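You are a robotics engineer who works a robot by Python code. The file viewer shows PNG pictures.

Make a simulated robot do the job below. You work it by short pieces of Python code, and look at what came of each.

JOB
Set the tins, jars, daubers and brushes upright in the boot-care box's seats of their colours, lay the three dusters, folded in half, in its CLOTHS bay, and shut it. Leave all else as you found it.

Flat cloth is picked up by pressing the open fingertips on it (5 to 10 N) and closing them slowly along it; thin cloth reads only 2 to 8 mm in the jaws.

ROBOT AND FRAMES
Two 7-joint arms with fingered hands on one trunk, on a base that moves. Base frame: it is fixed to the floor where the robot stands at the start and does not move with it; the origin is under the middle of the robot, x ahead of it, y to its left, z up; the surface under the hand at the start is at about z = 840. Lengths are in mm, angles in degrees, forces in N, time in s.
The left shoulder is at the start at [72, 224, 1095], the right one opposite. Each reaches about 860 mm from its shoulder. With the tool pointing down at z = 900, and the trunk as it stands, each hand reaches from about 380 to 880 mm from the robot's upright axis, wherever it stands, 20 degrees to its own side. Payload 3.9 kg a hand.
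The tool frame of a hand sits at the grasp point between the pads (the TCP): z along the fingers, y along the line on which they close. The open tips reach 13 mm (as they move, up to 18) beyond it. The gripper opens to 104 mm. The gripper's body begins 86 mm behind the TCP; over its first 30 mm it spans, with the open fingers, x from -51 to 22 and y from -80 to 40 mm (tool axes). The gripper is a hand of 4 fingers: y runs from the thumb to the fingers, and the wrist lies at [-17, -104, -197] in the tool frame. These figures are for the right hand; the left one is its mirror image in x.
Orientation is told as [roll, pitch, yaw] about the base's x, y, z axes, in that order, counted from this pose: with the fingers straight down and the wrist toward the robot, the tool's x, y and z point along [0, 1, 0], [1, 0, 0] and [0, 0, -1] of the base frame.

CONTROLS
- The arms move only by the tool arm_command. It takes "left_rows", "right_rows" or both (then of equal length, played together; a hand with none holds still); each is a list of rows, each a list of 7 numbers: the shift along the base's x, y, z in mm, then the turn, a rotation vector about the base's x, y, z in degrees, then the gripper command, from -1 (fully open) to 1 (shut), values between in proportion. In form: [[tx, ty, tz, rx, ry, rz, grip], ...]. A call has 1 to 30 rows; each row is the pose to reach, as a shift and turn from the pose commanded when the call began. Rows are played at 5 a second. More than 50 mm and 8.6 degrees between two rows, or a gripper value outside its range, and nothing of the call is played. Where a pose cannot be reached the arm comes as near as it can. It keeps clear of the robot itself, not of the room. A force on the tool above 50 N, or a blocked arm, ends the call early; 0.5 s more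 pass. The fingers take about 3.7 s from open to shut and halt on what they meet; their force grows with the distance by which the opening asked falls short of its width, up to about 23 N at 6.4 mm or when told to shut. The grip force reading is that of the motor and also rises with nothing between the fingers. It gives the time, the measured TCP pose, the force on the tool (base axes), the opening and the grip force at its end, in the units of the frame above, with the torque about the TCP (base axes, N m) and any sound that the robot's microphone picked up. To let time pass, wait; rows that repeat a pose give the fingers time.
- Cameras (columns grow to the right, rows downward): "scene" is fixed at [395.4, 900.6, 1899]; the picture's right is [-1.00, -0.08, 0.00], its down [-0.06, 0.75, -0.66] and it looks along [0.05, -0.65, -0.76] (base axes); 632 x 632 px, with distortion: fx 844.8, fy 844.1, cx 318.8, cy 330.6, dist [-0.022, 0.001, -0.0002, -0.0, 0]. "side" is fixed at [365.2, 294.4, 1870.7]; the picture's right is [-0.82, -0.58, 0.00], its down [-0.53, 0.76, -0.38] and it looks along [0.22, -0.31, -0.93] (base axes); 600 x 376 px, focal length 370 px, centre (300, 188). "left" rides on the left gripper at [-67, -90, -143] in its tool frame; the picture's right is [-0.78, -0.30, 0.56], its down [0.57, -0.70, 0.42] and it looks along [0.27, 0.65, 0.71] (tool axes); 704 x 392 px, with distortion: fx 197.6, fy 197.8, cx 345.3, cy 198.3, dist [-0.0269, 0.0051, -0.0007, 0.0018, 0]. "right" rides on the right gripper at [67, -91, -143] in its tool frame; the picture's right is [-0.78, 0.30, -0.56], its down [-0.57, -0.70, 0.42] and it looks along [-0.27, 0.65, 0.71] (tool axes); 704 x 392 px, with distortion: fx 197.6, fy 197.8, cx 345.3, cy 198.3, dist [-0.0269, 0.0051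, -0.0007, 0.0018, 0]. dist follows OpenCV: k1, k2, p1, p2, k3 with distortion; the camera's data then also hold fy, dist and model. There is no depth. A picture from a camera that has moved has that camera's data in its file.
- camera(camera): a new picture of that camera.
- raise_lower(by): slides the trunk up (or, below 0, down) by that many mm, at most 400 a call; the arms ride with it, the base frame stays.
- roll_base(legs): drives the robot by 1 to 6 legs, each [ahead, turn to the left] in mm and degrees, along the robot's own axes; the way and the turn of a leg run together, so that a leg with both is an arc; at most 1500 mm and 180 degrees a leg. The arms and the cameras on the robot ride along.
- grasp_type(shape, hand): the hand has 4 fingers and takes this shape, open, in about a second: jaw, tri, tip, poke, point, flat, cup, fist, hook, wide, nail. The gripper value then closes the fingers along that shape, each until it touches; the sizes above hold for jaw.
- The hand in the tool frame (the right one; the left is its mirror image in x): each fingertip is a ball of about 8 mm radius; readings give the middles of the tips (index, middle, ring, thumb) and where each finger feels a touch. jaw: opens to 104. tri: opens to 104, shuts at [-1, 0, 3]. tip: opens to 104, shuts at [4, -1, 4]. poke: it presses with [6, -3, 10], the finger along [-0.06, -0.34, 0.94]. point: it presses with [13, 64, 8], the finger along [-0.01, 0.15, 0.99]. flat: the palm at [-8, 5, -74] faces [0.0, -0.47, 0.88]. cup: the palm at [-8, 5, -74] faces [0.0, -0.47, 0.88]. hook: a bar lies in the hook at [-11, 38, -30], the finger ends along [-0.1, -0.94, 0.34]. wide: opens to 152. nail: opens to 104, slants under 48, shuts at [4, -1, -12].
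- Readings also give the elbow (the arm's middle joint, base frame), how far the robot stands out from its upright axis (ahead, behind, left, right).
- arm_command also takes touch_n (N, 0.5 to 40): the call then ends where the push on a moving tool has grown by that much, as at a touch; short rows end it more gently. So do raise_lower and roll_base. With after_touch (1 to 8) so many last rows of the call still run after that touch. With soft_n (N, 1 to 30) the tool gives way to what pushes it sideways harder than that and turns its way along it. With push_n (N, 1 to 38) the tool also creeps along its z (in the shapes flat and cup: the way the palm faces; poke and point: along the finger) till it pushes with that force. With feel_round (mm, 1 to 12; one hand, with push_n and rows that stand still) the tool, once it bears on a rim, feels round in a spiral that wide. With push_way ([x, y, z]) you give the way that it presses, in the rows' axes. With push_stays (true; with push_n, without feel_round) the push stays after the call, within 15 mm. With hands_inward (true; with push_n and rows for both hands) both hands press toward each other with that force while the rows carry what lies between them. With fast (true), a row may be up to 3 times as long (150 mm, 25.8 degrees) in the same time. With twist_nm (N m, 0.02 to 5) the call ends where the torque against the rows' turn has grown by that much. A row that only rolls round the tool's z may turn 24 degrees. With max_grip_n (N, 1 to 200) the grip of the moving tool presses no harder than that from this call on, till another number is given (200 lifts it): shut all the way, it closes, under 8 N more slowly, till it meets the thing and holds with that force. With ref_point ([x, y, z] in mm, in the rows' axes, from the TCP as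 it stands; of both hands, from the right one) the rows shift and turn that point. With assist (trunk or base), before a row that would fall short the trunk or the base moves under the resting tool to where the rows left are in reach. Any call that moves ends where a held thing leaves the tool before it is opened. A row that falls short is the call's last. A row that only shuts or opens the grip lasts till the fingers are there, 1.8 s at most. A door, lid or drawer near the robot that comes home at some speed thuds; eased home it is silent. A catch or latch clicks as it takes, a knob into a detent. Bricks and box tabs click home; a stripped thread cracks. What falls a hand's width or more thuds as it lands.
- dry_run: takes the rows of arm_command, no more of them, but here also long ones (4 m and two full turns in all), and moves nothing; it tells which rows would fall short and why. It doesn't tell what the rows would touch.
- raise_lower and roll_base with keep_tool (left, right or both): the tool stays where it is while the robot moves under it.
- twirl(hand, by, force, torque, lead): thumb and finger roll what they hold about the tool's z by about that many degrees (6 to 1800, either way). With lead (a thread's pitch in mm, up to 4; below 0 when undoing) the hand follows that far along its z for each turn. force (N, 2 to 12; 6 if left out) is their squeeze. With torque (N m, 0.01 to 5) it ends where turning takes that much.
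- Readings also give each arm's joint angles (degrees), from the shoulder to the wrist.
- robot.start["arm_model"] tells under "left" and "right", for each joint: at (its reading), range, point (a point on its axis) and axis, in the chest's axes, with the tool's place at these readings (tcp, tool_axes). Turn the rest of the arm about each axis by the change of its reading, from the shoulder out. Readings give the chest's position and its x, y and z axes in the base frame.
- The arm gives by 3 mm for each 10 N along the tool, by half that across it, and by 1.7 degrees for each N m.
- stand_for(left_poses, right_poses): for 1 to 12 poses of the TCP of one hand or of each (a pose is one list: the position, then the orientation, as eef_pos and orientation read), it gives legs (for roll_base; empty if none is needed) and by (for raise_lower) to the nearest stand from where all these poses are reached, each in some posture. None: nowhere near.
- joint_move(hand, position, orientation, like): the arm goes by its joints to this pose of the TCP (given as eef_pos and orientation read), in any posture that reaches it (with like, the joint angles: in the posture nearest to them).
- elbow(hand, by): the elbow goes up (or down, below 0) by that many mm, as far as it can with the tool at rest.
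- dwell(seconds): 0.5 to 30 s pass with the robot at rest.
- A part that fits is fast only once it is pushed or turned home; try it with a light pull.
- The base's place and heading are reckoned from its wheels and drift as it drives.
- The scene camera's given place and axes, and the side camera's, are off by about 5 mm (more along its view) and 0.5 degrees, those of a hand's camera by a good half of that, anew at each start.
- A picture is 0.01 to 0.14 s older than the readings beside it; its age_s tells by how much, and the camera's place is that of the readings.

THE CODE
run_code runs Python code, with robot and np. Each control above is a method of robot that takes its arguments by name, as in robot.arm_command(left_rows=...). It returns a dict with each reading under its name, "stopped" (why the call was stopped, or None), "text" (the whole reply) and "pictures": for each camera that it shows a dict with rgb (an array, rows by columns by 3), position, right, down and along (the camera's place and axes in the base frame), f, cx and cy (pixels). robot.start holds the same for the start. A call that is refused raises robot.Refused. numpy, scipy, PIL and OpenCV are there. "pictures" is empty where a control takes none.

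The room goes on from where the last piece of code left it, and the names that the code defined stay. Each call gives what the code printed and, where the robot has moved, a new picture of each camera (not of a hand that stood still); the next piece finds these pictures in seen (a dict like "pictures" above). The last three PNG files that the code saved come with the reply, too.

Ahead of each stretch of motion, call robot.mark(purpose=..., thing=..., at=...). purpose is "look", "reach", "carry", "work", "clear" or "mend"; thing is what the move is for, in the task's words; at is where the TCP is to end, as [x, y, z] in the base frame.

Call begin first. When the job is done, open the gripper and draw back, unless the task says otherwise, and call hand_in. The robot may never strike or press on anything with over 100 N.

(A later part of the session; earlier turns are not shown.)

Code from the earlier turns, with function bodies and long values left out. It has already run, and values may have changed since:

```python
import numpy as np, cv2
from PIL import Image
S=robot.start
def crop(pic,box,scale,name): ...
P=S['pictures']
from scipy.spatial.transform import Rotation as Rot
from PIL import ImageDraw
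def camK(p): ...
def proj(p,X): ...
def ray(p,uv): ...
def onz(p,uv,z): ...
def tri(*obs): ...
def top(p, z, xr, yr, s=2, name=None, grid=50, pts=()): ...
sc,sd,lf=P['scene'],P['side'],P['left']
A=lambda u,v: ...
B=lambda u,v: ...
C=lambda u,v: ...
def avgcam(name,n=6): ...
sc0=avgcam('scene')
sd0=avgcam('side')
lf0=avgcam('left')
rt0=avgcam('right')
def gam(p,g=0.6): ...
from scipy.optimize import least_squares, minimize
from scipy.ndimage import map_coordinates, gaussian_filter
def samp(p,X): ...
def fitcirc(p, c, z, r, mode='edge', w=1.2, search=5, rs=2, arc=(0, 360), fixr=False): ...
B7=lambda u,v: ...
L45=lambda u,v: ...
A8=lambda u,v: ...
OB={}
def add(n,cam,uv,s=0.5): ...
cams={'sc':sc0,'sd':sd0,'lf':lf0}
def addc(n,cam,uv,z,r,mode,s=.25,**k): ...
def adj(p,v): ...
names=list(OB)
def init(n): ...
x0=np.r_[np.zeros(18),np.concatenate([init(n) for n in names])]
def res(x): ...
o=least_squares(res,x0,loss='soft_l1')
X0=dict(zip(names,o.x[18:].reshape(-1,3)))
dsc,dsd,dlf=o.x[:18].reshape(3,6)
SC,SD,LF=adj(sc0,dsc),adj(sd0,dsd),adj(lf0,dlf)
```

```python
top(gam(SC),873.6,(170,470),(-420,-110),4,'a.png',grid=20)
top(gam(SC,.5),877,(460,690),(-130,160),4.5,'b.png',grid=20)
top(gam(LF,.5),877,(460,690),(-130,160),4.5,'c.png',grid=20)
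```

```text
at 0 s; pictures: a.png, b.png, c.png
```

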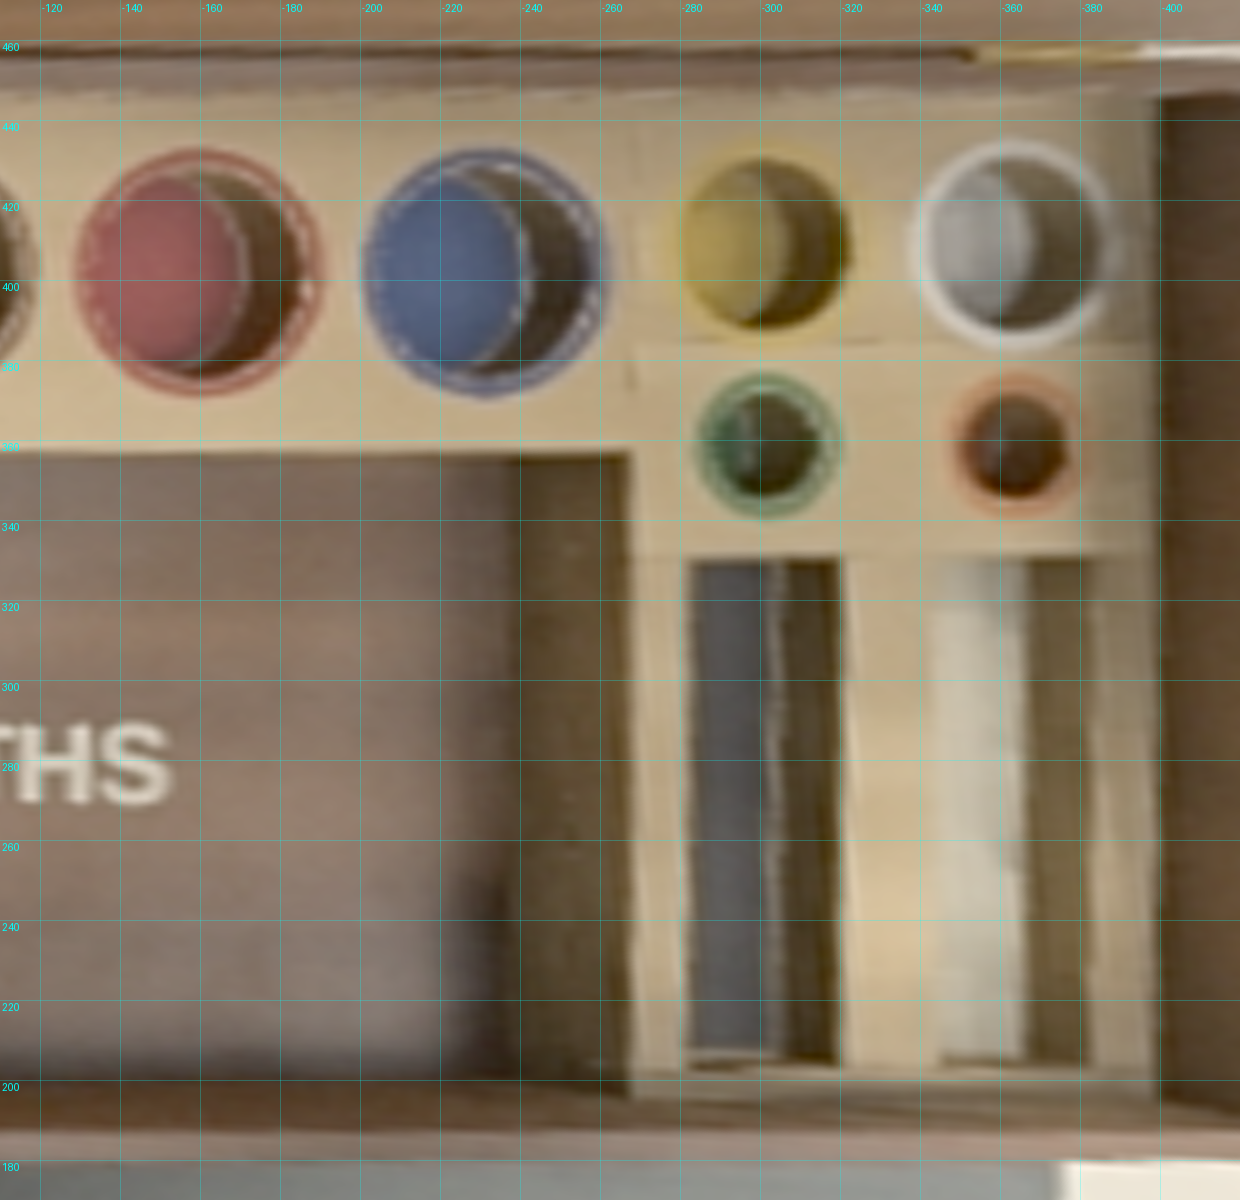

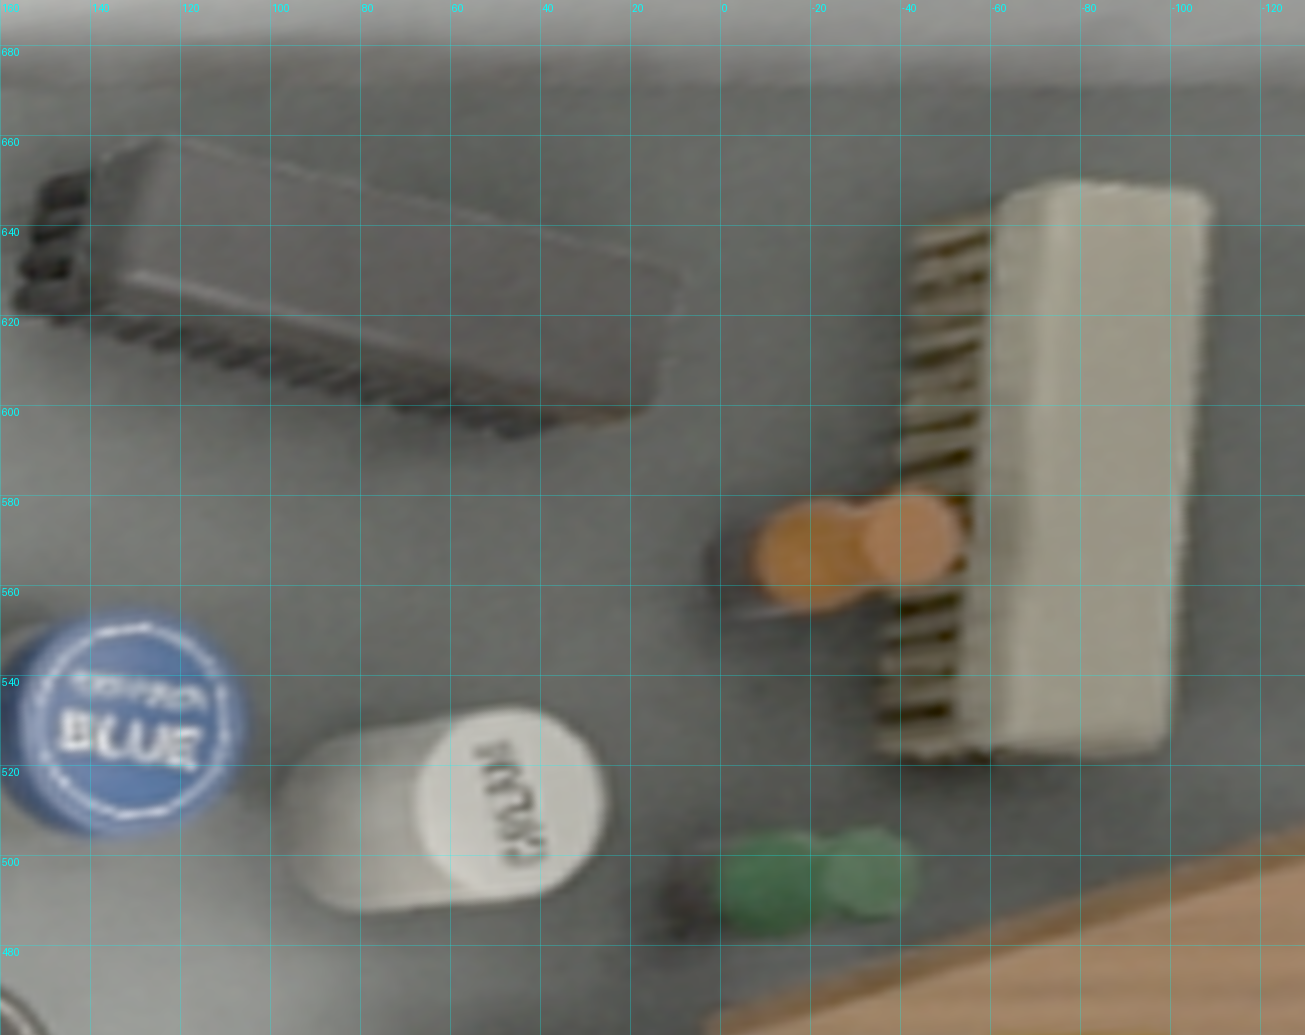

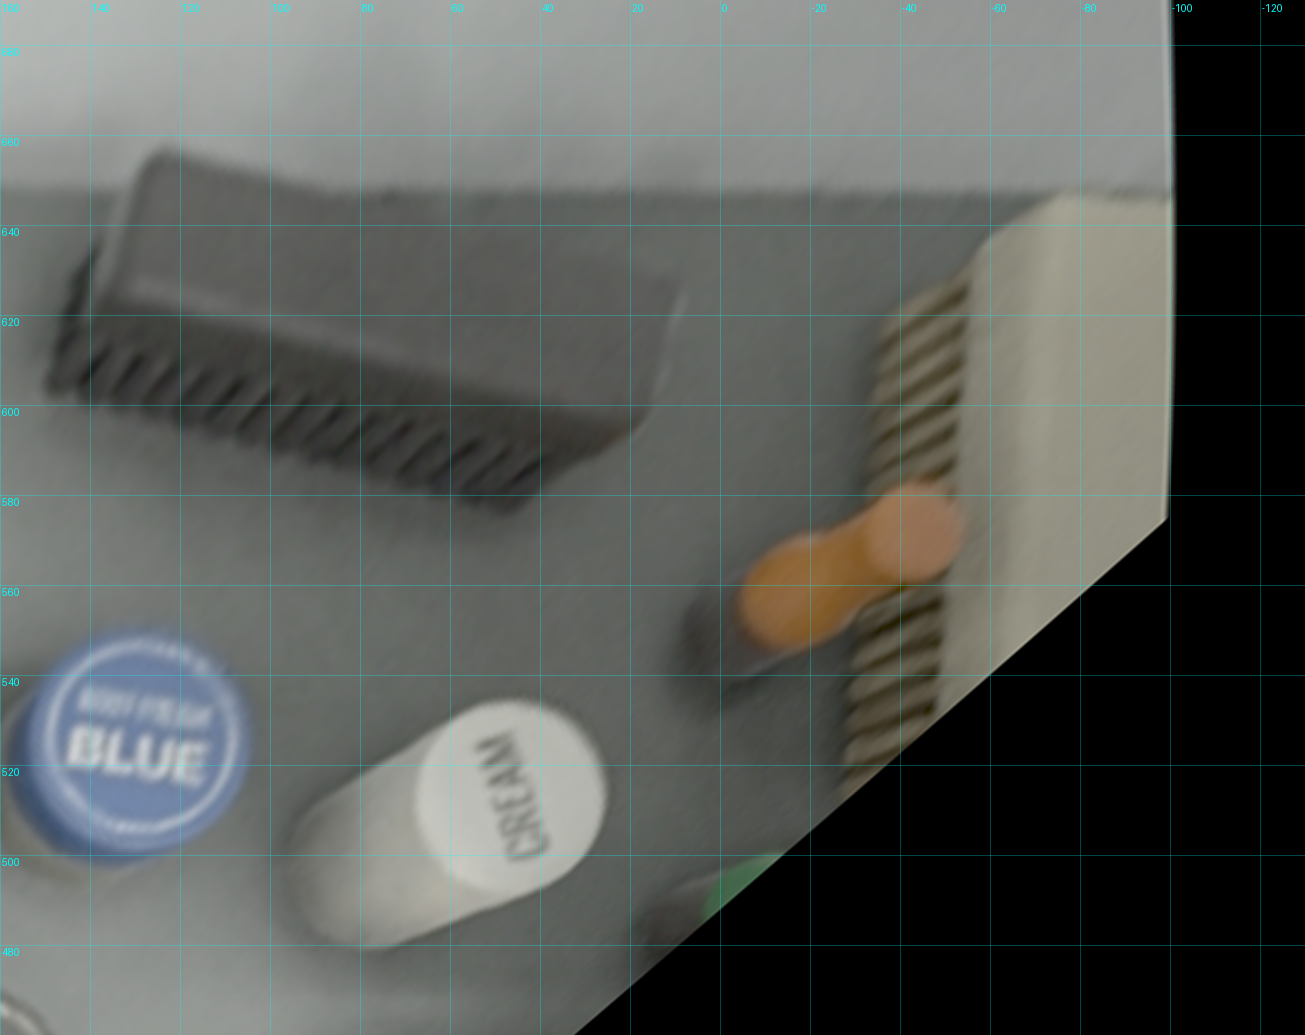

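```python
crop(gam(sc0),(40,310,120,440),7,'a.png')
crop(gam(sd0),(85,230,165,305),10,'b.png')
im1=Image.fromarray(gam(sc0)['rgb']).crop((190,0,380,190)).resize((760,760),Image.BICUBIC)
im2=Image.fromarray(gam(sc0)['rgb']).crop((210,325,400,515)).resize((760,760),Image.BICUBIC)
im=Image.new('RGB',(1520,760));im.paste(im1,(0,0));im.paste(im2,(760,0));im.save('c.png')
AM=S['arm_model']
R0=np.array([[0,1,0],[1,0,0],[0,0,-1.]]).T
def ori2R(o):return Rot.from_euler('xyz',o,degrees=True).as_matrix()@R0
def R2ori(R):return Rot.from_matrix(R@R0.T).as_euler('xyz',degrees=True)
def rodr(a,t):
    K=np.array([[0,-a[2],a[1]],[a[2],0,-a[0]],[-a[1],a[0],0]]);return np.eye(3)+np.sin(t)*K+(1-np.cos(t))*K@K
def fk(h,q):
    m=AM[h];R=np.eye(3);t=np.zeros(3);pts=[];axs=[]
    for i in range(7):
        a=np.array(m['axis'][i]);a=a/np.linalg.norm(a);p=np.array(m['point'][i])
        pts.append(R@p+t);axs.append(R@a)
        Ri=rodr(a,np.radians(q[i]-m['at'][i]));t=t+R@(p-Ri@p);R=R@Ri
    return R@np.array(m['tcp'])+t,R@np.array(m['tool_axes']).T,np.array(pts),np.array(axs)
def ik(h,p,R,q0,chest,qref=None,it=80):
    q=np.array(q0,float);rg=np.array(AM[h]['range']);mid=rg.mean(1);half=(rg[:,1]-rg[:,0])/2
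    cp,cR=chest;p=cR.T@(np.array(p)-cp);R=cR.T@R
    for k in range(it):
        t,Rc,pts,axs=fk(h,q)
        e=np.r_[p-t,200*Rot.from_matrix(R@Rc.T).as_rotvec()]
        J=np.vstack([np.cross(axs,t-pts).T,200*axs.T])
        Ji=J.T@np.linalg.inv(J@J.T+np.eye(6)*50)
        u=(q-mid)/half
        dq=np.degrees(Ji@e)+((np.eye(7)-Ji@J)@(-8*u**3) if k<it-10 else 0)
        dq*=min(1,10/max(1e-9,np.abs(dq).max()))
        q=np.clip(q+dq,rg[:,0]+1,rg[:,1]-1)
    return q,np.linalg.norm(e),pts@cR.T+cp
def chestof(r):return np.array(r['chest position']),np.array(r['chest axes']).T
def Ry(d):return Rot.from_euler('y',d,degrees=True).as_matrix()
def Rz(d):return Rot.from_euler('z',d,degrees=True).as_matrix()
def Rx(d):return Rot.from_euler('x',d,degrees=True).as_matrix()
np.set_printoptions(suppress=True,precision=1,linewidth=160)
tests={'red':([497,264,860],Rz(-70)@R0),'dubbin':([604,220,875],Rz(-50)@R0),'green':([495,-31,872],Ry(12)@Rz(-90)@R0),'lbrush':([585,-79,866],Rz(-94)@R0),'bbrush':([629,75,866],Rz(-15)@Ry(-15)@R0),
's_black':([402,-17,885],Ry(-12)@Rz(-55)@R0),'s_blue':([402,-231,885],Ry(-15)@Rz(-80)@R0),'s_white':([409,-364,895],Rz(-50)@Ry(-15)@R0),'s_or':([358,-364,890],Rz(-50)@R0),'slot':([267,-363,885],Rz(-90)@R0),'slotup':([267,-363,960],Rz(-90)@R0)}
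for dz in (0,130,220):
    print('trunk',dz)
    for n,(p,R) in tests.items():
        q,e,pts=ik('left',p,R,AM['left']['at'],(np.array([0.2,1.4,1095+dz]),np.eye(3)))
        print(n,q,round(e,1),'elbow',pts[3],'wrist',pts[5])
```

```text
trunk 0
red [ 16.7  74.7 -12.9 118.  100.4 -69.  -36.4] 0.0 elbow [ 150.   496.8 1027.6] wrist [ 477.2  367.9 1056.6]
dubbin [ 40.2  65.8 -33.6 106.   83.4 -63.3 -10.7] 0.0 elbow [ 233.6  461.  1027.2] wrist [ 549.8  310.8 1071.6]
green [ 59.7  40.6 -50.6 102.2  97.9 -73.4 -21.3] 0.0 elbow [ 334.3  347.2 1015.9] wrist [ 552.4   73.4 1060.8]
lbrush [ 67.4  27.1 -52.4  81.   90.3 -71.3 -35.9] 0.0 elbow [ 362.7  273.8 1024.9] wrist [ 609.1   24.  1062.6]
bbrush [ 39.6  45.3 -48.2 113.1  20.5 -64.5  53.6] 0.0 elbow [267.7 391.4 951. ] wrist [ 486.8  130.5 1028.9]
s_black [ 37.7  48.1 -56.7 143.   28.5 -76.3  33.6] 28.4 elbow [255.2 402.8 949.5] wrist [ 333.2   79.  1057.6]
s_blue [ 77.5  20.5 -77.6 113.8  45.1 -61.1  31.4] 0.0 elbow [ 375.   224.5 1052.9] wrist [ 349.6 -125.3 1074.5]
s_white [ 83.1  -1.5 -81.1  89.   29.3 -60.3  72.3] 0.0 elbow [ 353.6  112.  1050.9] wrist [ 324.3 -237.  1057.9]
s_or [ 98.   -5.  -82.   86.4  55.8 -63.4  71.6] 0.0 elbow [ 344.    75.3 1115.1] wrist [ 303.7 -273.3 1086.6]
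slot [ 94.4  -3.4 -79.2  94.1  68.1 -50.7  33.2] 0.0 elbow [ 349.8   87.1 1102.4] wrist [ 283.8 -258.6 1081.6]
slotup [102.8  -0.3 -71.9  94.8  78.  -54.3  31.4] 0.0 elbow [ 348.7   88.1 1150.8] wrist [ 283.8 -258.6 1156.6]
trunk 130
red [ 12.1  64.2 -23.1 110.2  88.3 -61.4 -45. ] 0.0 elbow [ 144.1  476.6 1099.1] wrist [ 477.2  367.9 1056.6]
dubbin [ 30.   54.8 -35.7  98.1  72.3 -55.7 -17.9] 0.0 elbow [ 221.   437.  1089.3] wrist [ 549.8  310.8 1071.6]
green [ 48.6  33.4 -54.7  93.8  87.5 -67.9 -31.2] 0.0 elbow [ 310.1  329.2 1081.4] wrist [ 552.4   73.4 1060.8]
lbrush [ 57.3  19.3 -54.6  70.9  82.7 -64.5 -46.1] 0.0 elbow [ 340.7  250.8 1094.6] wrist [ 609.1   24.  1062.6]
bbrush [ 25.8  33.5 -47.5  99.2   4.6 -51.4  49.6] 0.0 elbow [ 220.8  354.2 1009.4] wrist [ 486.8  130.5 1028.9]
s_black [ 16.8  40.6 -61.6 133.1   8.5 -62.9  22.4] 0.0 elbow [ 169.2  387.8 1004.5] wrist [ 316.    78.1 1067.8]
s_blue [ 53.6  13.1 -80.5 103.1  25.8 -57.7  21. ] 0.0 elbow [ 320.   223.1 1059.7] wrist [ 349.6 -125.3 1074.5]
s_white [ 58.1  -9.3 -84.   75.1   8.7 -53.   65.1] 0.0 elbow [ 297.7  110.3 1067.1] wrist [ 324.3 -237.  1057.9]
s_or [ 73.3 -13.3 -88.2  75.3  34.8 -60.9  66.9] 0.0 elbow [ 314.5   75.2 1125. ] wrist [ 303.7 -273.3 1086.6]
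slot [ 71.1 -10.5 -87.5  84.4  50.2 -49.   26.9] 0.0 elbow [ 319.1   89.5 1117.1] wrist [ 283.8 -258.6 1081.6]
slotup [ 85.9  -6.3 -83.6  91.3  60.4 -49.5  32.4] 0.0 elbow [ 343.6   87.2 1187.2] wrist [ 283.8 -258.6 1156.6]
trunk 220
red [ 11.1  54.7 -28.1  99.2  82.5 -57.7 -53.3] 0.0 elbow [ 145.6  449.3 1145.9] wrist [ 477.2  367.9 1056.6]
dubbin [ 26.3  45.5 -36.8  86.9  67.8 -50.5 -26.4] 0.0 elbow [ 217.   406.4 1137.9] wrist [ 549.8  310.8 1071.6]
green [ 42.6  25.8 -55.5  81.6  82.3 -64.6 -40.9] 0.0 elbow [ 292.3  300.7 1133.1] wrist [ 552.4   73.4 1060.8]
lbrush [ 53.4  10.  -53.6  54.2  80.1 -59.9 -58.3] 0.0 elbow [ 325.   210.7 1157.1] wrist [ 609.1   24.  1062.6]
bbrush [ 21.4  26.2 -48.1  84.3  -4.9 -39.   51.5] 0.0 elbow [ 201.8  323.8 1073.3] wrist [ 486.8  130.5 1028.9]
s_black [  9.2  36.4 -63.2 119.7   0.9 -50.1  19.4] 0.0 elbow [ 131.6  372.9 1072.4] wrist [ 316.    78.1 1067.8]
s_blue [ 39.5   7.8 -80.1  90.5  16.6 -50.1  12.4] 0.0 elbow [ 265.6  213.1 1093.5] wrist [ 349.6 -125.3 1074.5]
s_white [ 44.1 -15.7 -84.2  58.2  -4.3 -41.2  62.9] 0.0 elbow [ 244.5   96.4 1113.4] wrist [ 324.3 -237.  1057.9]
s_or [ 54.5 -20.1 -89.3  59.6  20.7 -54.   59.1] 0.0 elbow [ 259.6   68.2 1147.1] wrist [ 303.8 -273.3 1086.6]
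slot [ 52.  -16.1 -89.1  70.9  40.4 -46.3  14.7] 0.0 elbow [ 264.2   87.7 1136.1] wrist [ 283.8 -258.6 1081.6]
slotup [ 67.8 -11.4 -88.   82.6  48.4 -48.9  25.2] 0.0 elbow [ 311.6   90.  1193.3] wrist [ 283.8 -258.6 1156.6]
at 0 s; pictures: a.png, b.png, c.png
```

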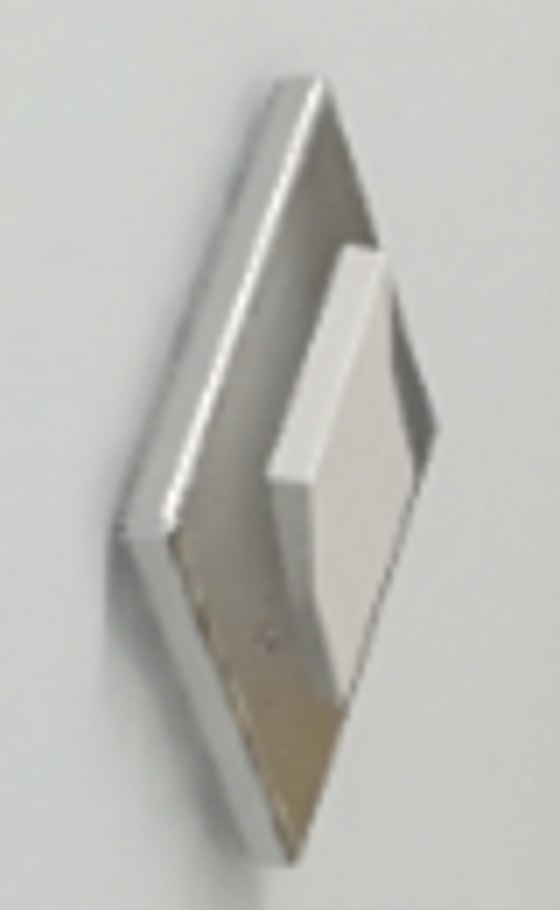

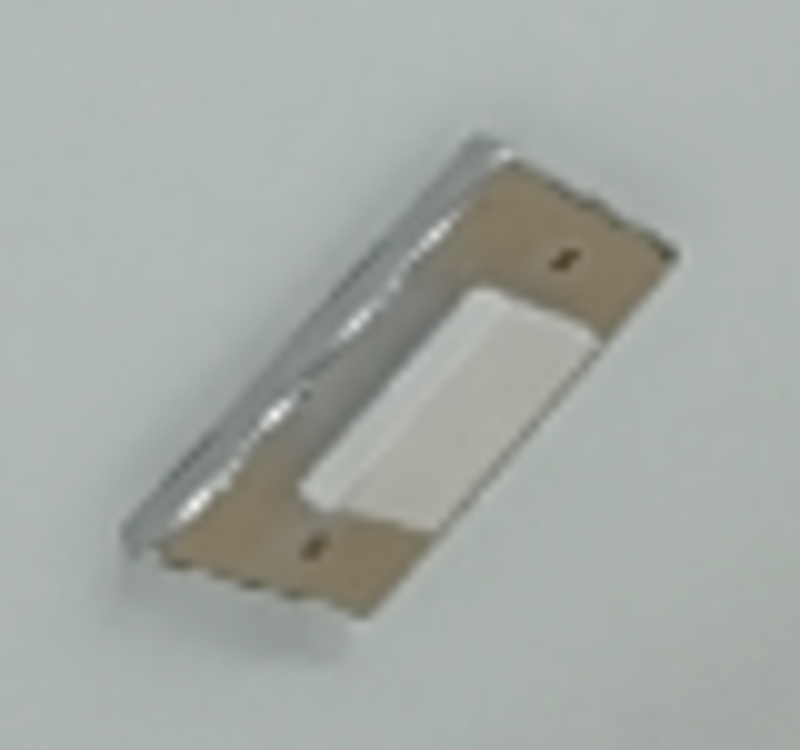

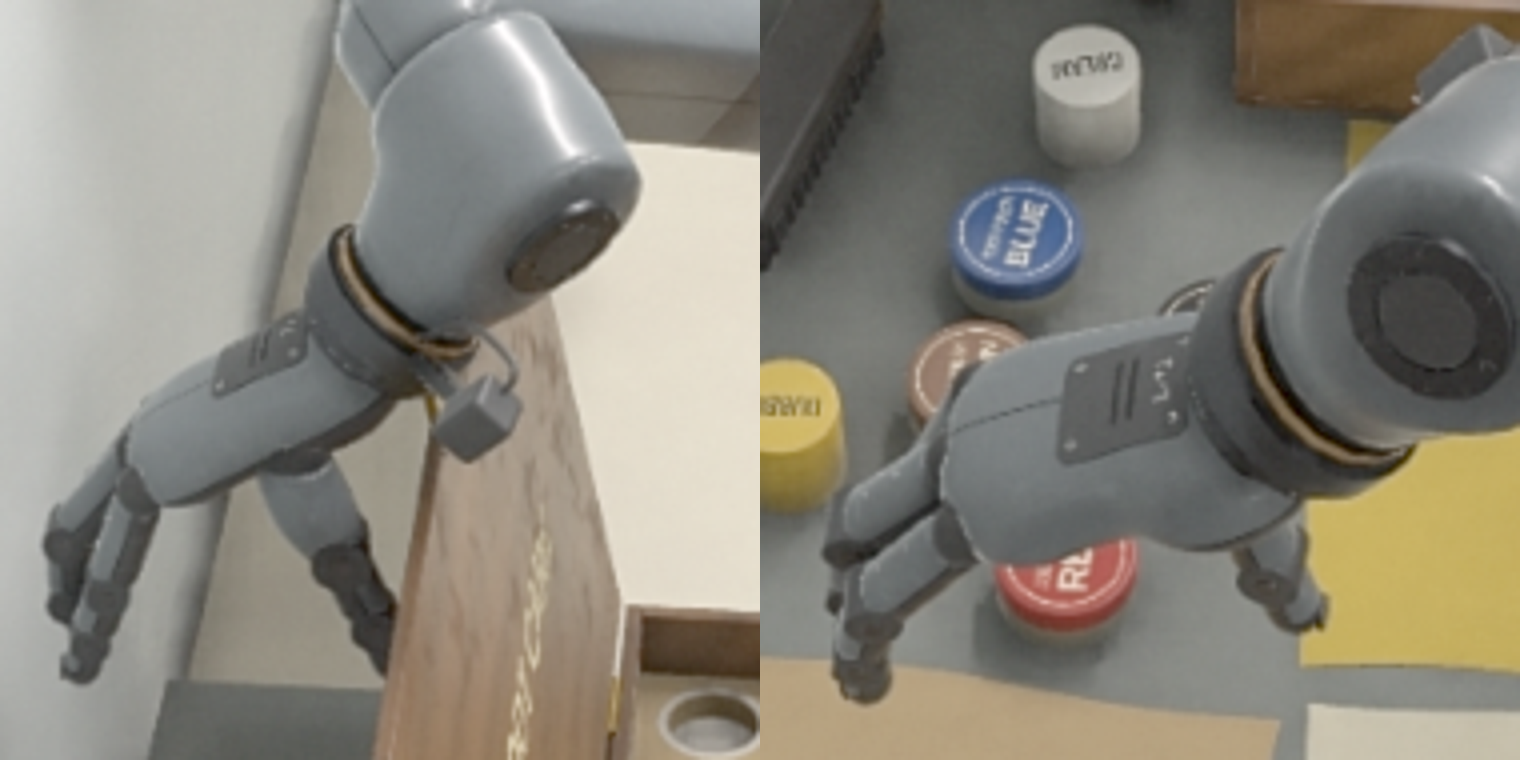

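```python
W7=lambda u,v:(40+u/7-.5,310+v/7-.5);W10=lambda u,v:(85+u/10-.5,230+v/10-.5)
for a,b in [((275,78),(478,133)),((115,530),(122,535)),((440,430),(680,255)),((295,865),(365,620))]:
    print(tri((SC,W7(*a)),(SD,W10(*b))))
def ony(p,uv,y):
    c,v=ray(p,uv);return c+v*(y-c[1])/v[1]
H4=lambda u,v:(190+u/4-.5,v/4-.5)
tcpR=np.array(S['right_eef_pos'])
for n,uv,dy in [('idx tip',(80,668),12),('idx dip',(105,590),12),('idx pip',(135,490),12),('mid pip',(62,535),-11),('thumb ip',(340,565),0),('thumb base',(295,465),0),('cam',(475,420),67)]:
    q=ony(SC,H4(*uv),tcpR[1]+dy)-tcpR;print(n,'tool y,z',q[0].round(),(-q[2]).round())
tcpL=np.array(S['left_eef_pos']);H5=lambda u,v:(210+(u-760)/4-.5,325+v/4-.5)
for n,uv,dy in [('ring tip',(862,685),35),('ring pip',(868,620),35),('ring mcp',(955,530),35),('mid pip',(843,545),11),('thumb tip',(1305,615),0),('thumb ip',(1262,580),0)]:
    q=ony(SC,H5(*uv),tcpL[1]+dy)-tcpL;print(n,'tool y,z',q[0].round(),(-q[2]).round())
# overlay told fingertips on pictures
def tips(r,h):
    return np.array(r[h+'_eef_pos'])+np.array(r[h+'_fingertips'])@ori2R(r[h+'_orientation']).T
def over(p,box,s,name,pts=(),circs=(),lines=()):
    im=Image.fromarray(p['rgb']).crop(box);im=im.resize((int(im.width*s),int(im.height*s)),Image.BICUBIC);d=ImageDraw.Draw(im)
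    f=lambda X:(proj(p,X)+.5-np.array(box[:2]))*s
    for X in pts:
        u,v=f(X);rr=8*p['f']/((X-p['position'])@p['along'])*s
        d.line([(u-4,v),(u+4,v)],fill=(255,0,255));d.line([(u,v-4),(u,v+4)],fill=(255,0,255));d.ellipse([u-rr,v-rr,u+rr,v+rr],outline=(0,255,0))
    th=np.linspace(0,2*np.pi,48)
    for c,r in circs:
        for a in f(np.array(c)+r*np.c_[np.cos(th),np.sin(th),0*th]):d.ellipse([a[0]-1,a[1]-1,a[0]+1,a[1]+1],fill=(255,0,255))
    for L in lines:
        L=np.array(L,float);Q=np.concatenate([np.linspace(L[i],L[i+1],12) for i in range(len(L)-1)])
        d.line([tuple(a) for a in f(Q)],fill=(0,255,255))
    if name:im.save(name)
    return im
over(gam(LF),(200,130,420,350),4,'a.png',tips(S,'left'))
over(gam(SC),(190,90,380,520),2.5,'b.png',list(tips(S,'left'))+list(tips(S,'right')))
over(gam(rt0,.5),(280,120,500,340),4,'c.png',tips(S,'right'))
```

```text
(array([ 695. ,  337.8, 1236.1]), [0.2, 0.2])
(array([ 695. ,  422.2, 1235.4]), [0.2, 0.2])
(array([ 687.2,  338.1, 1152.6]), [1.0, 1.0])
(array([ 687.2,  422.9, 1154. ]), [0.6, 0.6])
idx tip tool y,z 58.0 2.0
idx dip tool y,z 45.0 -36.0
idx pip tool y,z 29.0 -81.0
mid pip tool y,z 65.0 -43.0
thumb ip tool y,z -43.0 -43.0
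thumb base tool y,z -28.0 -87.0
cam tool y,z -102.0 -156.0
ring tip tool y,z 61.0 8.0
ring pip tool y,z 57.0 -28.0
ring mcp tool y,z 29.0 -79.0
mid pip tool y,z 68.0 -28.0
thumb tip tool y,z -64.0 10.0
thumb ip tool y,z -51.0 -7.0
at 0 s; pictures: a.png, b.png, c.png
```

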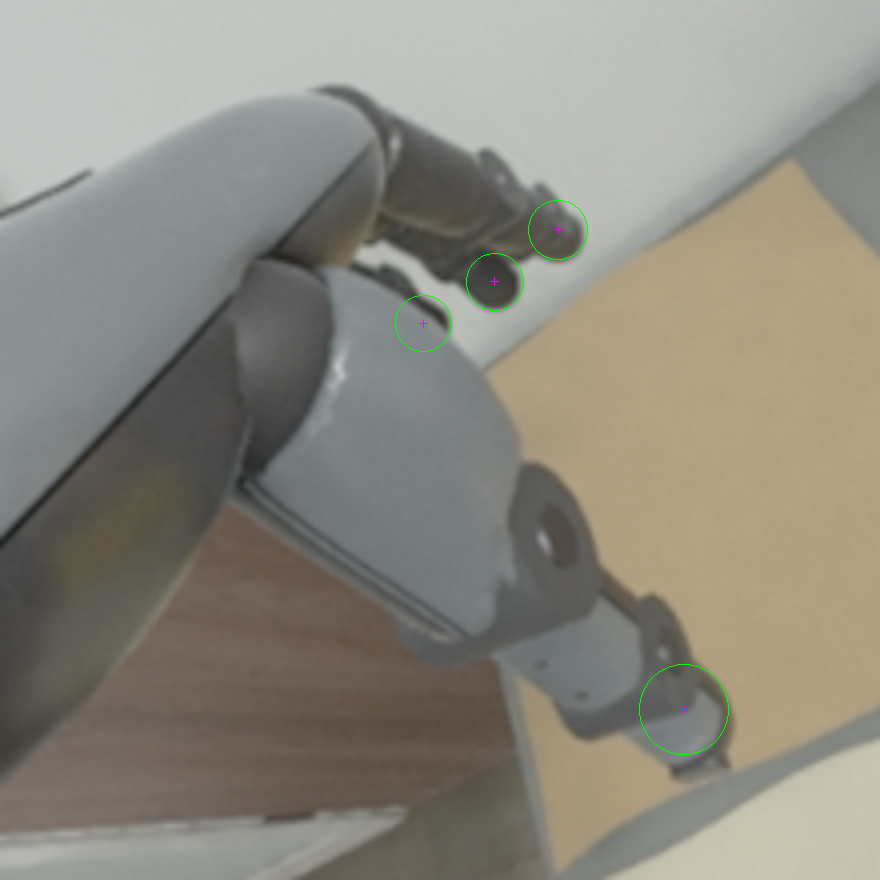

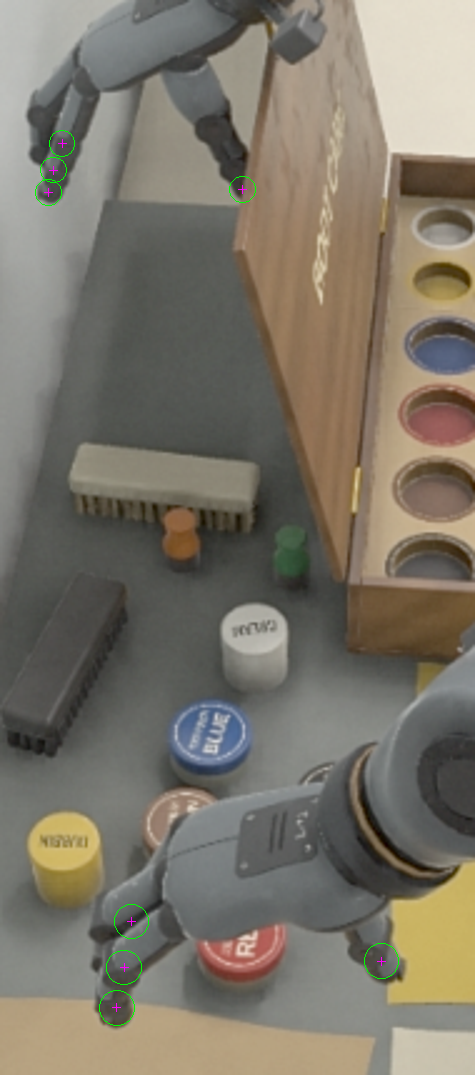

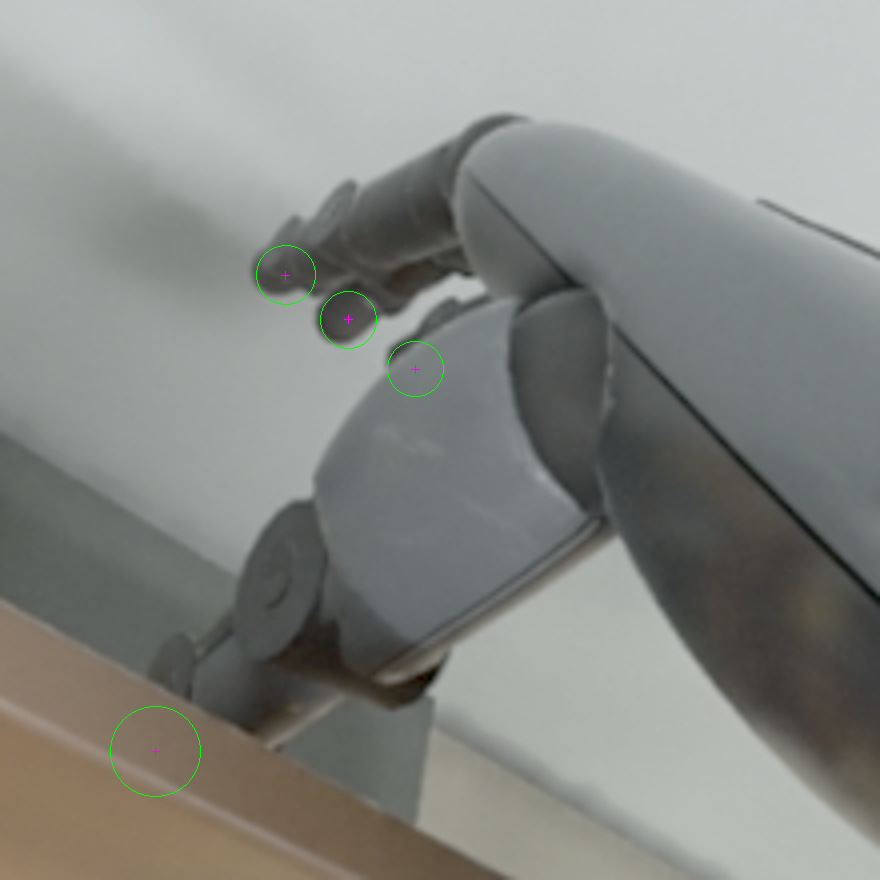

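```python
from scipy.spatial.transform import Slerp
from scipy.ndimage import gaussian_filter1d
ST={'r':S};GR={'left':-1.,'right':-1.};LOG=[]
def pose(h):r=ST['r'];return np.array(r[h+'_eef_pos'],float),ori2R(r[h+'_orientation'])
def G(w):return float(np.clip(1-w/52.,-1,1))
def OR(yaw=0,pitch=0,roll=0):return Rz(yaw)@Ry(pitch)@Rx(roll)@R0
def dense(h,wps,v,w):
    p,R=pose(h);g=GR[h];Ps=[p];Rs=[R];Gs=[g];T=[0]
    for wp in wps:
        q=np.array(wp[0],float);Q=wp[1] if len(wp)>1 and wp[1] is not None else Rs[-1];gg=wp[2] if len(wp)>2 and wp[2] is not None else Gs[-1]
        vv=wp[3] if len(wp)>3 else v
        d=max(np.linalg.norm(q-Ps[-1])/vv,np.degrees(Rot.from_matrix(Q@Rs[-1].T).magnitude())/w,.05)
        Ps.append(q);Rs.append(Q);Gs.append(gg);T.append(T[-1]+d)
    return np.array(Ps),Rs,np.array(Gs),np.array(T)
def mkrows(h,wps,v=42,w=7.5,n=None,sm=.6):
    Ps,Rs,Gs,T=dense(h,wps,v,w)
    if n is None:n=int(np.ceil(T[-1]+ (2 if T[-1]>2 else 1)))
    pad=1.0 if T[-1]>2 else .4
    t=np.linspace(-pad,T[-1]+pad,801);tc=np.clip(t,0,T[-1]);dt=t[1]-t[0]
    rv=(Slerp(T,Rot.from_matrix(Rs))(tc)*Rot.from_matrix(Rs[0]).inv()).as_rotvec(degrees=True)
    X=np.c_[np.stack([np.interp(tc,T,Ps[:,k]) for k in range(3)],1)-Ps[0],rv,np.interp(tc,T,Gs)]
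    Xs=gaussian_filter1d(X,min(sm,pad*.6)/dt,axis=0,mode='nearest')
    rows=Xs[np.linspace(0,800,n+1).round().astype(int)[1:]];rows[-1]=X[-1]
    rows[:,6]=np.clip(rows[:,6],-1,1)
    return rows
def show(r,hs=('left',)):
    if r['stopped']:print('STOPPED:',r['stopped'])
    for h in hs:
        print(h,'t',r['time'],'pos',r[h+'_eef_pos'],'ori',r[h+'_orientation'],'F',r[h+'_contact_force'],'T',r[h+'_wrist_torque'],'w',r[h+'_grip_width'],'gf',r[h+'_finger_force'],'elb',r[h+'_elbow'])
    for l in r['text'].split('\n'):
        if any(k in l.lower() for k in('sound','short','touch','felt','feel','mean','heard')):print('   ',l)
def cmd(left=None,right=None,quiet=False,**kw):
    a={}
    if left is not None:a['left_rows']=np.array(left,float).round(3).tolist()
    if right is not None:a['right_rows']=np.array(right,float).round(3).tolist()
    r=robot.arm_command(**a,**kw);ST['r']=r;LOG.append(r)
    if left is not None:GR['left']=float(left[-1][6])
    if right is not None:GR['right']=float(right[-1][6])
    if not quiet:show(r,[h for h,x in(('left',left),('right',right)) if x is not None])
    return r
def plan(left=None,right=None,v=42,w=7.5,hold=0):
    W={h:x for h,x in(('left',left),('right',right)) if x is not None}
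    n=max(len(mkrows(h,x,v,w)) for h,x in W.items())
    out={h:mkrows(h,x,v,w,n) for h,x in W.items()}
    if hold:out={h:np.vstack([x]+[x[-1:]]*hold) for h,x in out.items()}
    return out
def dry(left=None,right=None,v=42,w=7.5):
    o=plan(left,right,v,w);r=robot.dry_run(**{h+'_rows':x.round(3).tolist() for h,x in o.items()});print(len(list(o.values())[0]),'rows:',r['text']);return r
def go(left=None,right=None,v=42,w=7.5,hold=0,**kw):
    return cmd(**plan(left,right,v,w,hold),**kw)
def do(f,hs=('left',),**kw):
    r=f(**kw);ST['r']=r;LOG.append(r);show(r,hs);return r
def mark(purpose,thing,at):robot.mark(purpose=purpose,thing=thing,at=[round(float(a),1) for a in at])
mark('clear','right hand from behind the lid',[340,-580,1060])
go(right=[([599,-137,1105],None,G(60))],hold=2)
do(robot.raise_lower,hs=('left','right'),by=170,keep_tool='left')
r=do(robot.grasp_type,shape='tri',hand='left');print(r['text'])
RT=OR(-70,0,12)
wl=[([497,264,935],RT,G(72))];wr=[([420,-330,1275],OR(0)),([340,-580,1060],OR(0))]
dry(wl,wr)
```

```text
right t 1.3 pos [599.0, -136.7, 1105.2] ori [0.0, -0.2, -0.3] F [-0.1, 0.0, 0.0] T [0.0, -0.01, 0.0] w 58.8 gf 0.1 elb [304.2, -404.9, 1168.2]
    left_mean force: [-0.01, 0.0, -0.01]
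    right_mean force: [-0.16, -0.12, 0.16]
left t 4.3 pos [471.9, 382.8, 1043.9] ori [0.4, 0.1, 0.2] F [0.1, -0.1, 0.4] T [0.02, 0.04, 0.01] w 103.8 gf 0.0 elb [47.9, 472.1, 1114.0]
right t 4.3 pos [599.3, -137.4, 1274.3] ori [0.0, -0.2, -0.3] F [-0.2, -0.2, 0.2] T [0.02, -0.02, 0.0] w 61.2 gf 0.0 elb [304.0, -406.1, 1337.9]
left t 5.2 pos [472.2, 383.2, 1044.8] ori [0.4, 0.0, 0.2] F [0.1, -0.1, 0.5] T [0.02, 0.06, 0.01] w 103.9 gf 0.1 elb [47.9, 472.1, 1114.0]
time: 5.2
left_eef_pos: [472.2, 383.2, 1044.8]
left_orientation: [0.4, 0.0, 0.2]
left_contact_force: [0.1, -0.1, 0.5]
left_wrist_torque: [0.02, 0.06, 0.01]
left_grip_width: 103.9
left_finger_force: 0.1
left_shape: tri
left_fingertips: [[-12.8, 59.5, 3.0], [11.4, 59.7, 4.3], [29.3, -6.8, -51.2], [0.4, -59.8, 1.0]]
left_joint angles: [-12.1, 57.3, 13.4, 133.5, 48.5, -78.1, 26.8]
left_elbow: [47.9, 472.1, 1114.0]
right_eef_pos: [599.4, -137.2, 1274.7]
right_orientation: [0.0, -0.2, -0.3]
right_contact_force: [-0.1, -0.3, 0.0]
right_wrist_torque: [0.04, -0.02, 0.01]
right_grip_width: 61.2
right_finger_force: 0.1
right_shape: jaw
right_fingertips: [[9.6, 38.0, 3.8], [-11.2, 38.6, 3.8], [-33.5, 37.9, -1.5], [0.3, -39.5, 2.8]]
right_joint angles: [83.7, 64.3, -46.4, 90.9, -107.2, 90.2, -137.9]
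right_elbow: [304.0, -405.0, 1338.0]
trunk travel left (down, up): [-718.0, 222.0]
robot x, y, heading: [-3.2, -0.3, 0.0]
stands out: [670.0, 240.0, 550.0, 480.0]
chest position: [0.3, 1.3, 1265.0]
chest axes: [[1.0, 0.0, -0.0001], [0.0, 1.0, -0.0001], [0.0001, 0.0001, 1.0]]
17 rows: right hand would fall short: row 10, 11, 12, 13, 14, 15, 16, 17 (row 10: joint 7 at its end (1 is at the shoulder); short by 11.0 mm and 0.0 degrees; another posture of the arm reaches the last pose; with assist the robot looks for a place from which the rows are in reach)
left fingertips at the last pose, as now bent (base frame): [[507.0, 204.0, 930.0], [528.0, 211.0, 934.0], [512.0, 277.0, 991.0], [477.0, 320.0, 934.0]]
right fingertips at the last pose, as now bent (base frame): [[377.0, -570.0, 1056.0], [377.0, -591.0, 1056.0], [377.0, -613.0, 1060.0], [300.0, -580.0, 1057.0]]
at 5 s; pictures: scene, right, side
```

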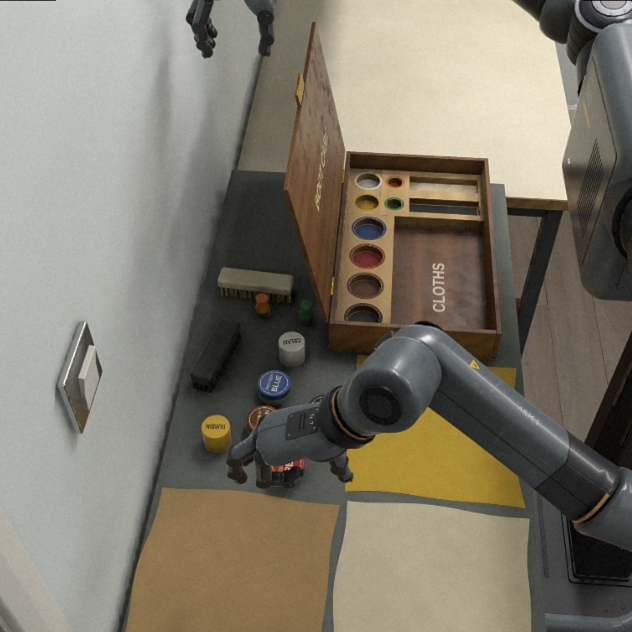

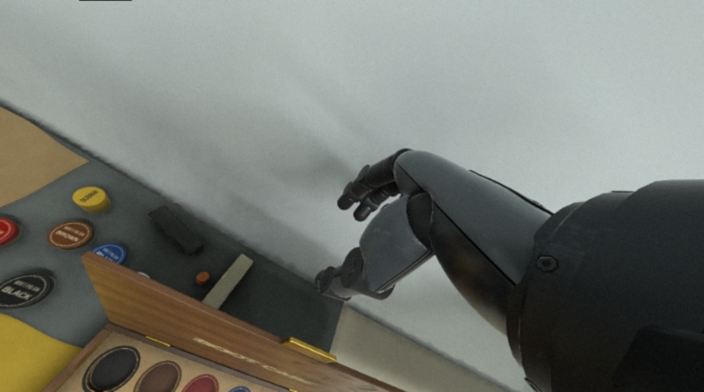

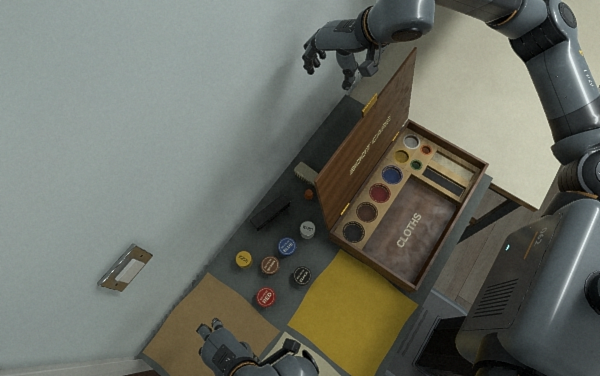

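```python
ch=chestof(ST['r']);qr=ST['r']['right_joint angles']
for st,en in [([400,-330,1275],[340,-580,1100]),([400,-300,1290],[340,-560,1120])]:
    q1,e,_=ik('right',st,OR(0),qr,ch,it=12)
    q2,e2,pts=ik('right',en,OR(0),[20,50,-20,120,50,-70,20],ch)
    print(q1,e,q2,e2,pts[3])
    for s in np.linspace(0,1,9):
        t,R,pts,_=fk('right',q1+(q2-q1)*s);print('  ',t+ch[0],R[:,2].round(2),pts[3]+ch[0],pts[5]+ch[0])
dry(wl,[([480,-230,1280],OR(0)),([390,-340,1275],OR(0))])
print(tri((SC,(312.5,24)),(SD,(416,48))),tri((SC,(300,73)),(SD,(376,96))),tri((SC,(296,104)),(SD,(363,112))))
```

```text
[  67.5  139.8  -50.5  124.1  -58.2   60.5 -168.7] 1.7534420580722175e-06 [-29.2  50.7  55.9 120.7  76.  -86.9  -9. ] 3.3982597938899784e-13 [ -36.5 -454.2 1123.4]
   [ 400. -330. 1275.] [ 0.  0. -1.] [ -29.9 -441.9 1419.4] [ 295.5 -346.8 1471.6]
   [ 452.4 -187.3 1327.6] [ 0.1  0.6 -0.8] [  27.  -461.8 1422. ] [ 328.4 -303.7 1472.2]
   [ 478.8 -105.5 1422.2] [ 0.1  1.  -0.3] [  76.4 -479.8 1400.8] [ 350.6 -281.7 1470.5]
   [ 515.2 -128.9 1519.6] [0.2 0.9 0.4] [ 110.6 -495.  1360.1] [ 366.7 -287.2 1467.7]
   [ 566.5 -247.1 1552. ] [0.5 0.3 0.8] [ 124.  -505.4 1306.5] [ 378.4 -321.9 1458.1]
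   [ 597.7 -401.  1483.4] [ 0.8 -0.4  0.5] [ 114.  -508.9 1247.9] [ 380.6 -381.4 1435. ]
   [ 569.6 -523.5 1342. ] [ 0.7 -0.7 -0.2] [  80.9 -503.  1192.8] [ 363.6 -456.4 1395.7]
   [ 475.7 -580.7 1195.7] [ 0.3 -0.5 -0.8] [  28.6 -485.3 1149.2] [ 317.  -533.2 1345.3]
   [ 340. -580. 1100.] [ 0.  0. -1.] [ -36.4 -454.2 1123.3] [ 235.6 -596.9 1296.6]
[  67.3  135.5  -43.6  124.1  -60.1   65.  -161.4] 1.9965142044917147e-07 [-30.   51.7  57.8 124.5  77.5 -88.5  -5. ] 3.6895719408223633e-13 [ -38.4 -457.1 1129.6]
   [ 400. -300. 1290.] [ 0.  0. -1.] [ -12.5 -451.1 1418. ] [ 295.5 -316.8 1486.6]
   [ 434.4 -153.2 1340.8] [ 0.1  0.6 -0.8] [  40.8 -467.9 1416.6] [ 319.8 -278.9 1485.3]
   [ 448.2  -75.8 1440.6] [ 0.   1.  -0.2] [  85.8 -483.5 1393.3] [ 336.4 -264.1 1483.9]
   [ 482.4 -107.4 1543. ] [0.2 0.9 0.5] [ 115.5 -496.8 1352.4] [ 350.  -276.2 1481.1]
   [ 539.3 -231.3 1576.3] [0.5 0.3 0.8] [ 125.2 -506.  1300.3] [ 361.  -314.7 1471. ]
   [ 578.9 -385.9 1505.9] [ 0.8 -0.4  0.5] [ 112.5 -508.9 1244.4] [ 363.8 -374.5 1447.3]
   [ 559.1 -506.2 1363. ] [ 0.7 -0.7 -0.2] [  78.2 -503.1 1192.7] [ 349.  -446.2 1408.8]
   [ 471.5 -561.3 1216.2] [ 0.4 -0.5 -0.8] [  25.8 -486.4 1152.4] [ 307.5 -517.9 1361.3]
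   [ 340. -560. 1120.] [ 0.  0. -1.] [ -38.4 -457.1 1129.5] [ 235.6 -576.9 1316.6]
12 rows: every row is in reach
left fingertips at the last pose, as now bent (base frame): [[507.0, 204.0, 930.0], [528.0, 211.0, 934.0], [512.0, 277.0, 991.0], [477.0, 320.0, 934.0]]
right fingertips at the last pose, as now bent (base frame): [[427.0, -330.0, 1271.0], [427.0, -351.0, 1271.0], [427.0, -373.0, 1275.0], [350.0, -340.0, 1272.0]]
(array([ 514.8, -411.9, 1161.4]), [1.6, 1.6]) (array([ 515. , -206.8, 1196.3]), [1.7, 1.7]) (array([ 521.1, -175.7, 1163.7]), [0.9, 0.9])
at 5 s; pictures: scene, side
```

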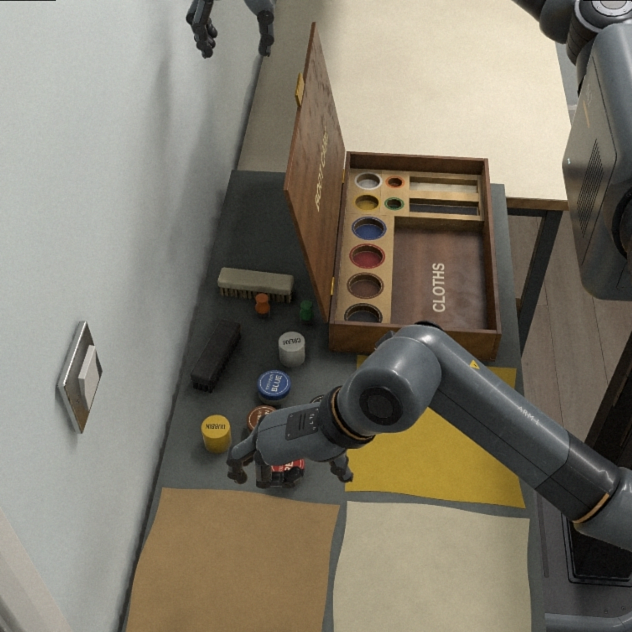

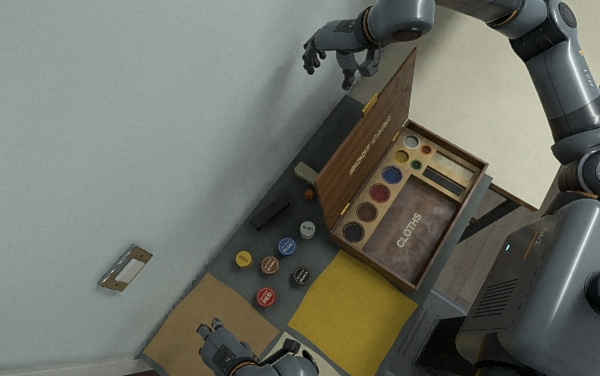

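```python
for yaw in (-20,-35,-50):
  for en in ([380,-590,1170],[400,-620,1120]):
    print(yaw,en);r=robot.dry_run(right_rows=plan(None,[([430,-340,1280],OR(yaw/2)),(en,OR(yaw))])['right'].tolist());print(r['text'].split('\n')[0])
```

```text
-20 [380, -590, 1170]
right hand would fall short: row 13, 14, 15 (row 13: joint 7 at its end (1 is at the shoulder); short by 14.0 mm and 0.0 degrees; another posture of the arm reaches the last pose; with assist the robot looks for a place from which the rows are in reach)
-20 [400, -620, 1120]
right hand would fall short: row 14, 15, 16, 17 (row 14: joint 1, 7 at its end (1 is at the shoulder); short by 11.0 mm and 0.0 degrees; another posture of the arm reaches the last pose; with assist the robot looks for a place from which the rows are in reach)
-35 [380, -590, 1170]
every row is in reach
-35 [400, -620, 1120]
every row is in reach
-50 [380, -590, 1170]
every row is in reach
-50 [400, -620, 1120]
every row is in reach
at 5 s; pictures: scene, side
```

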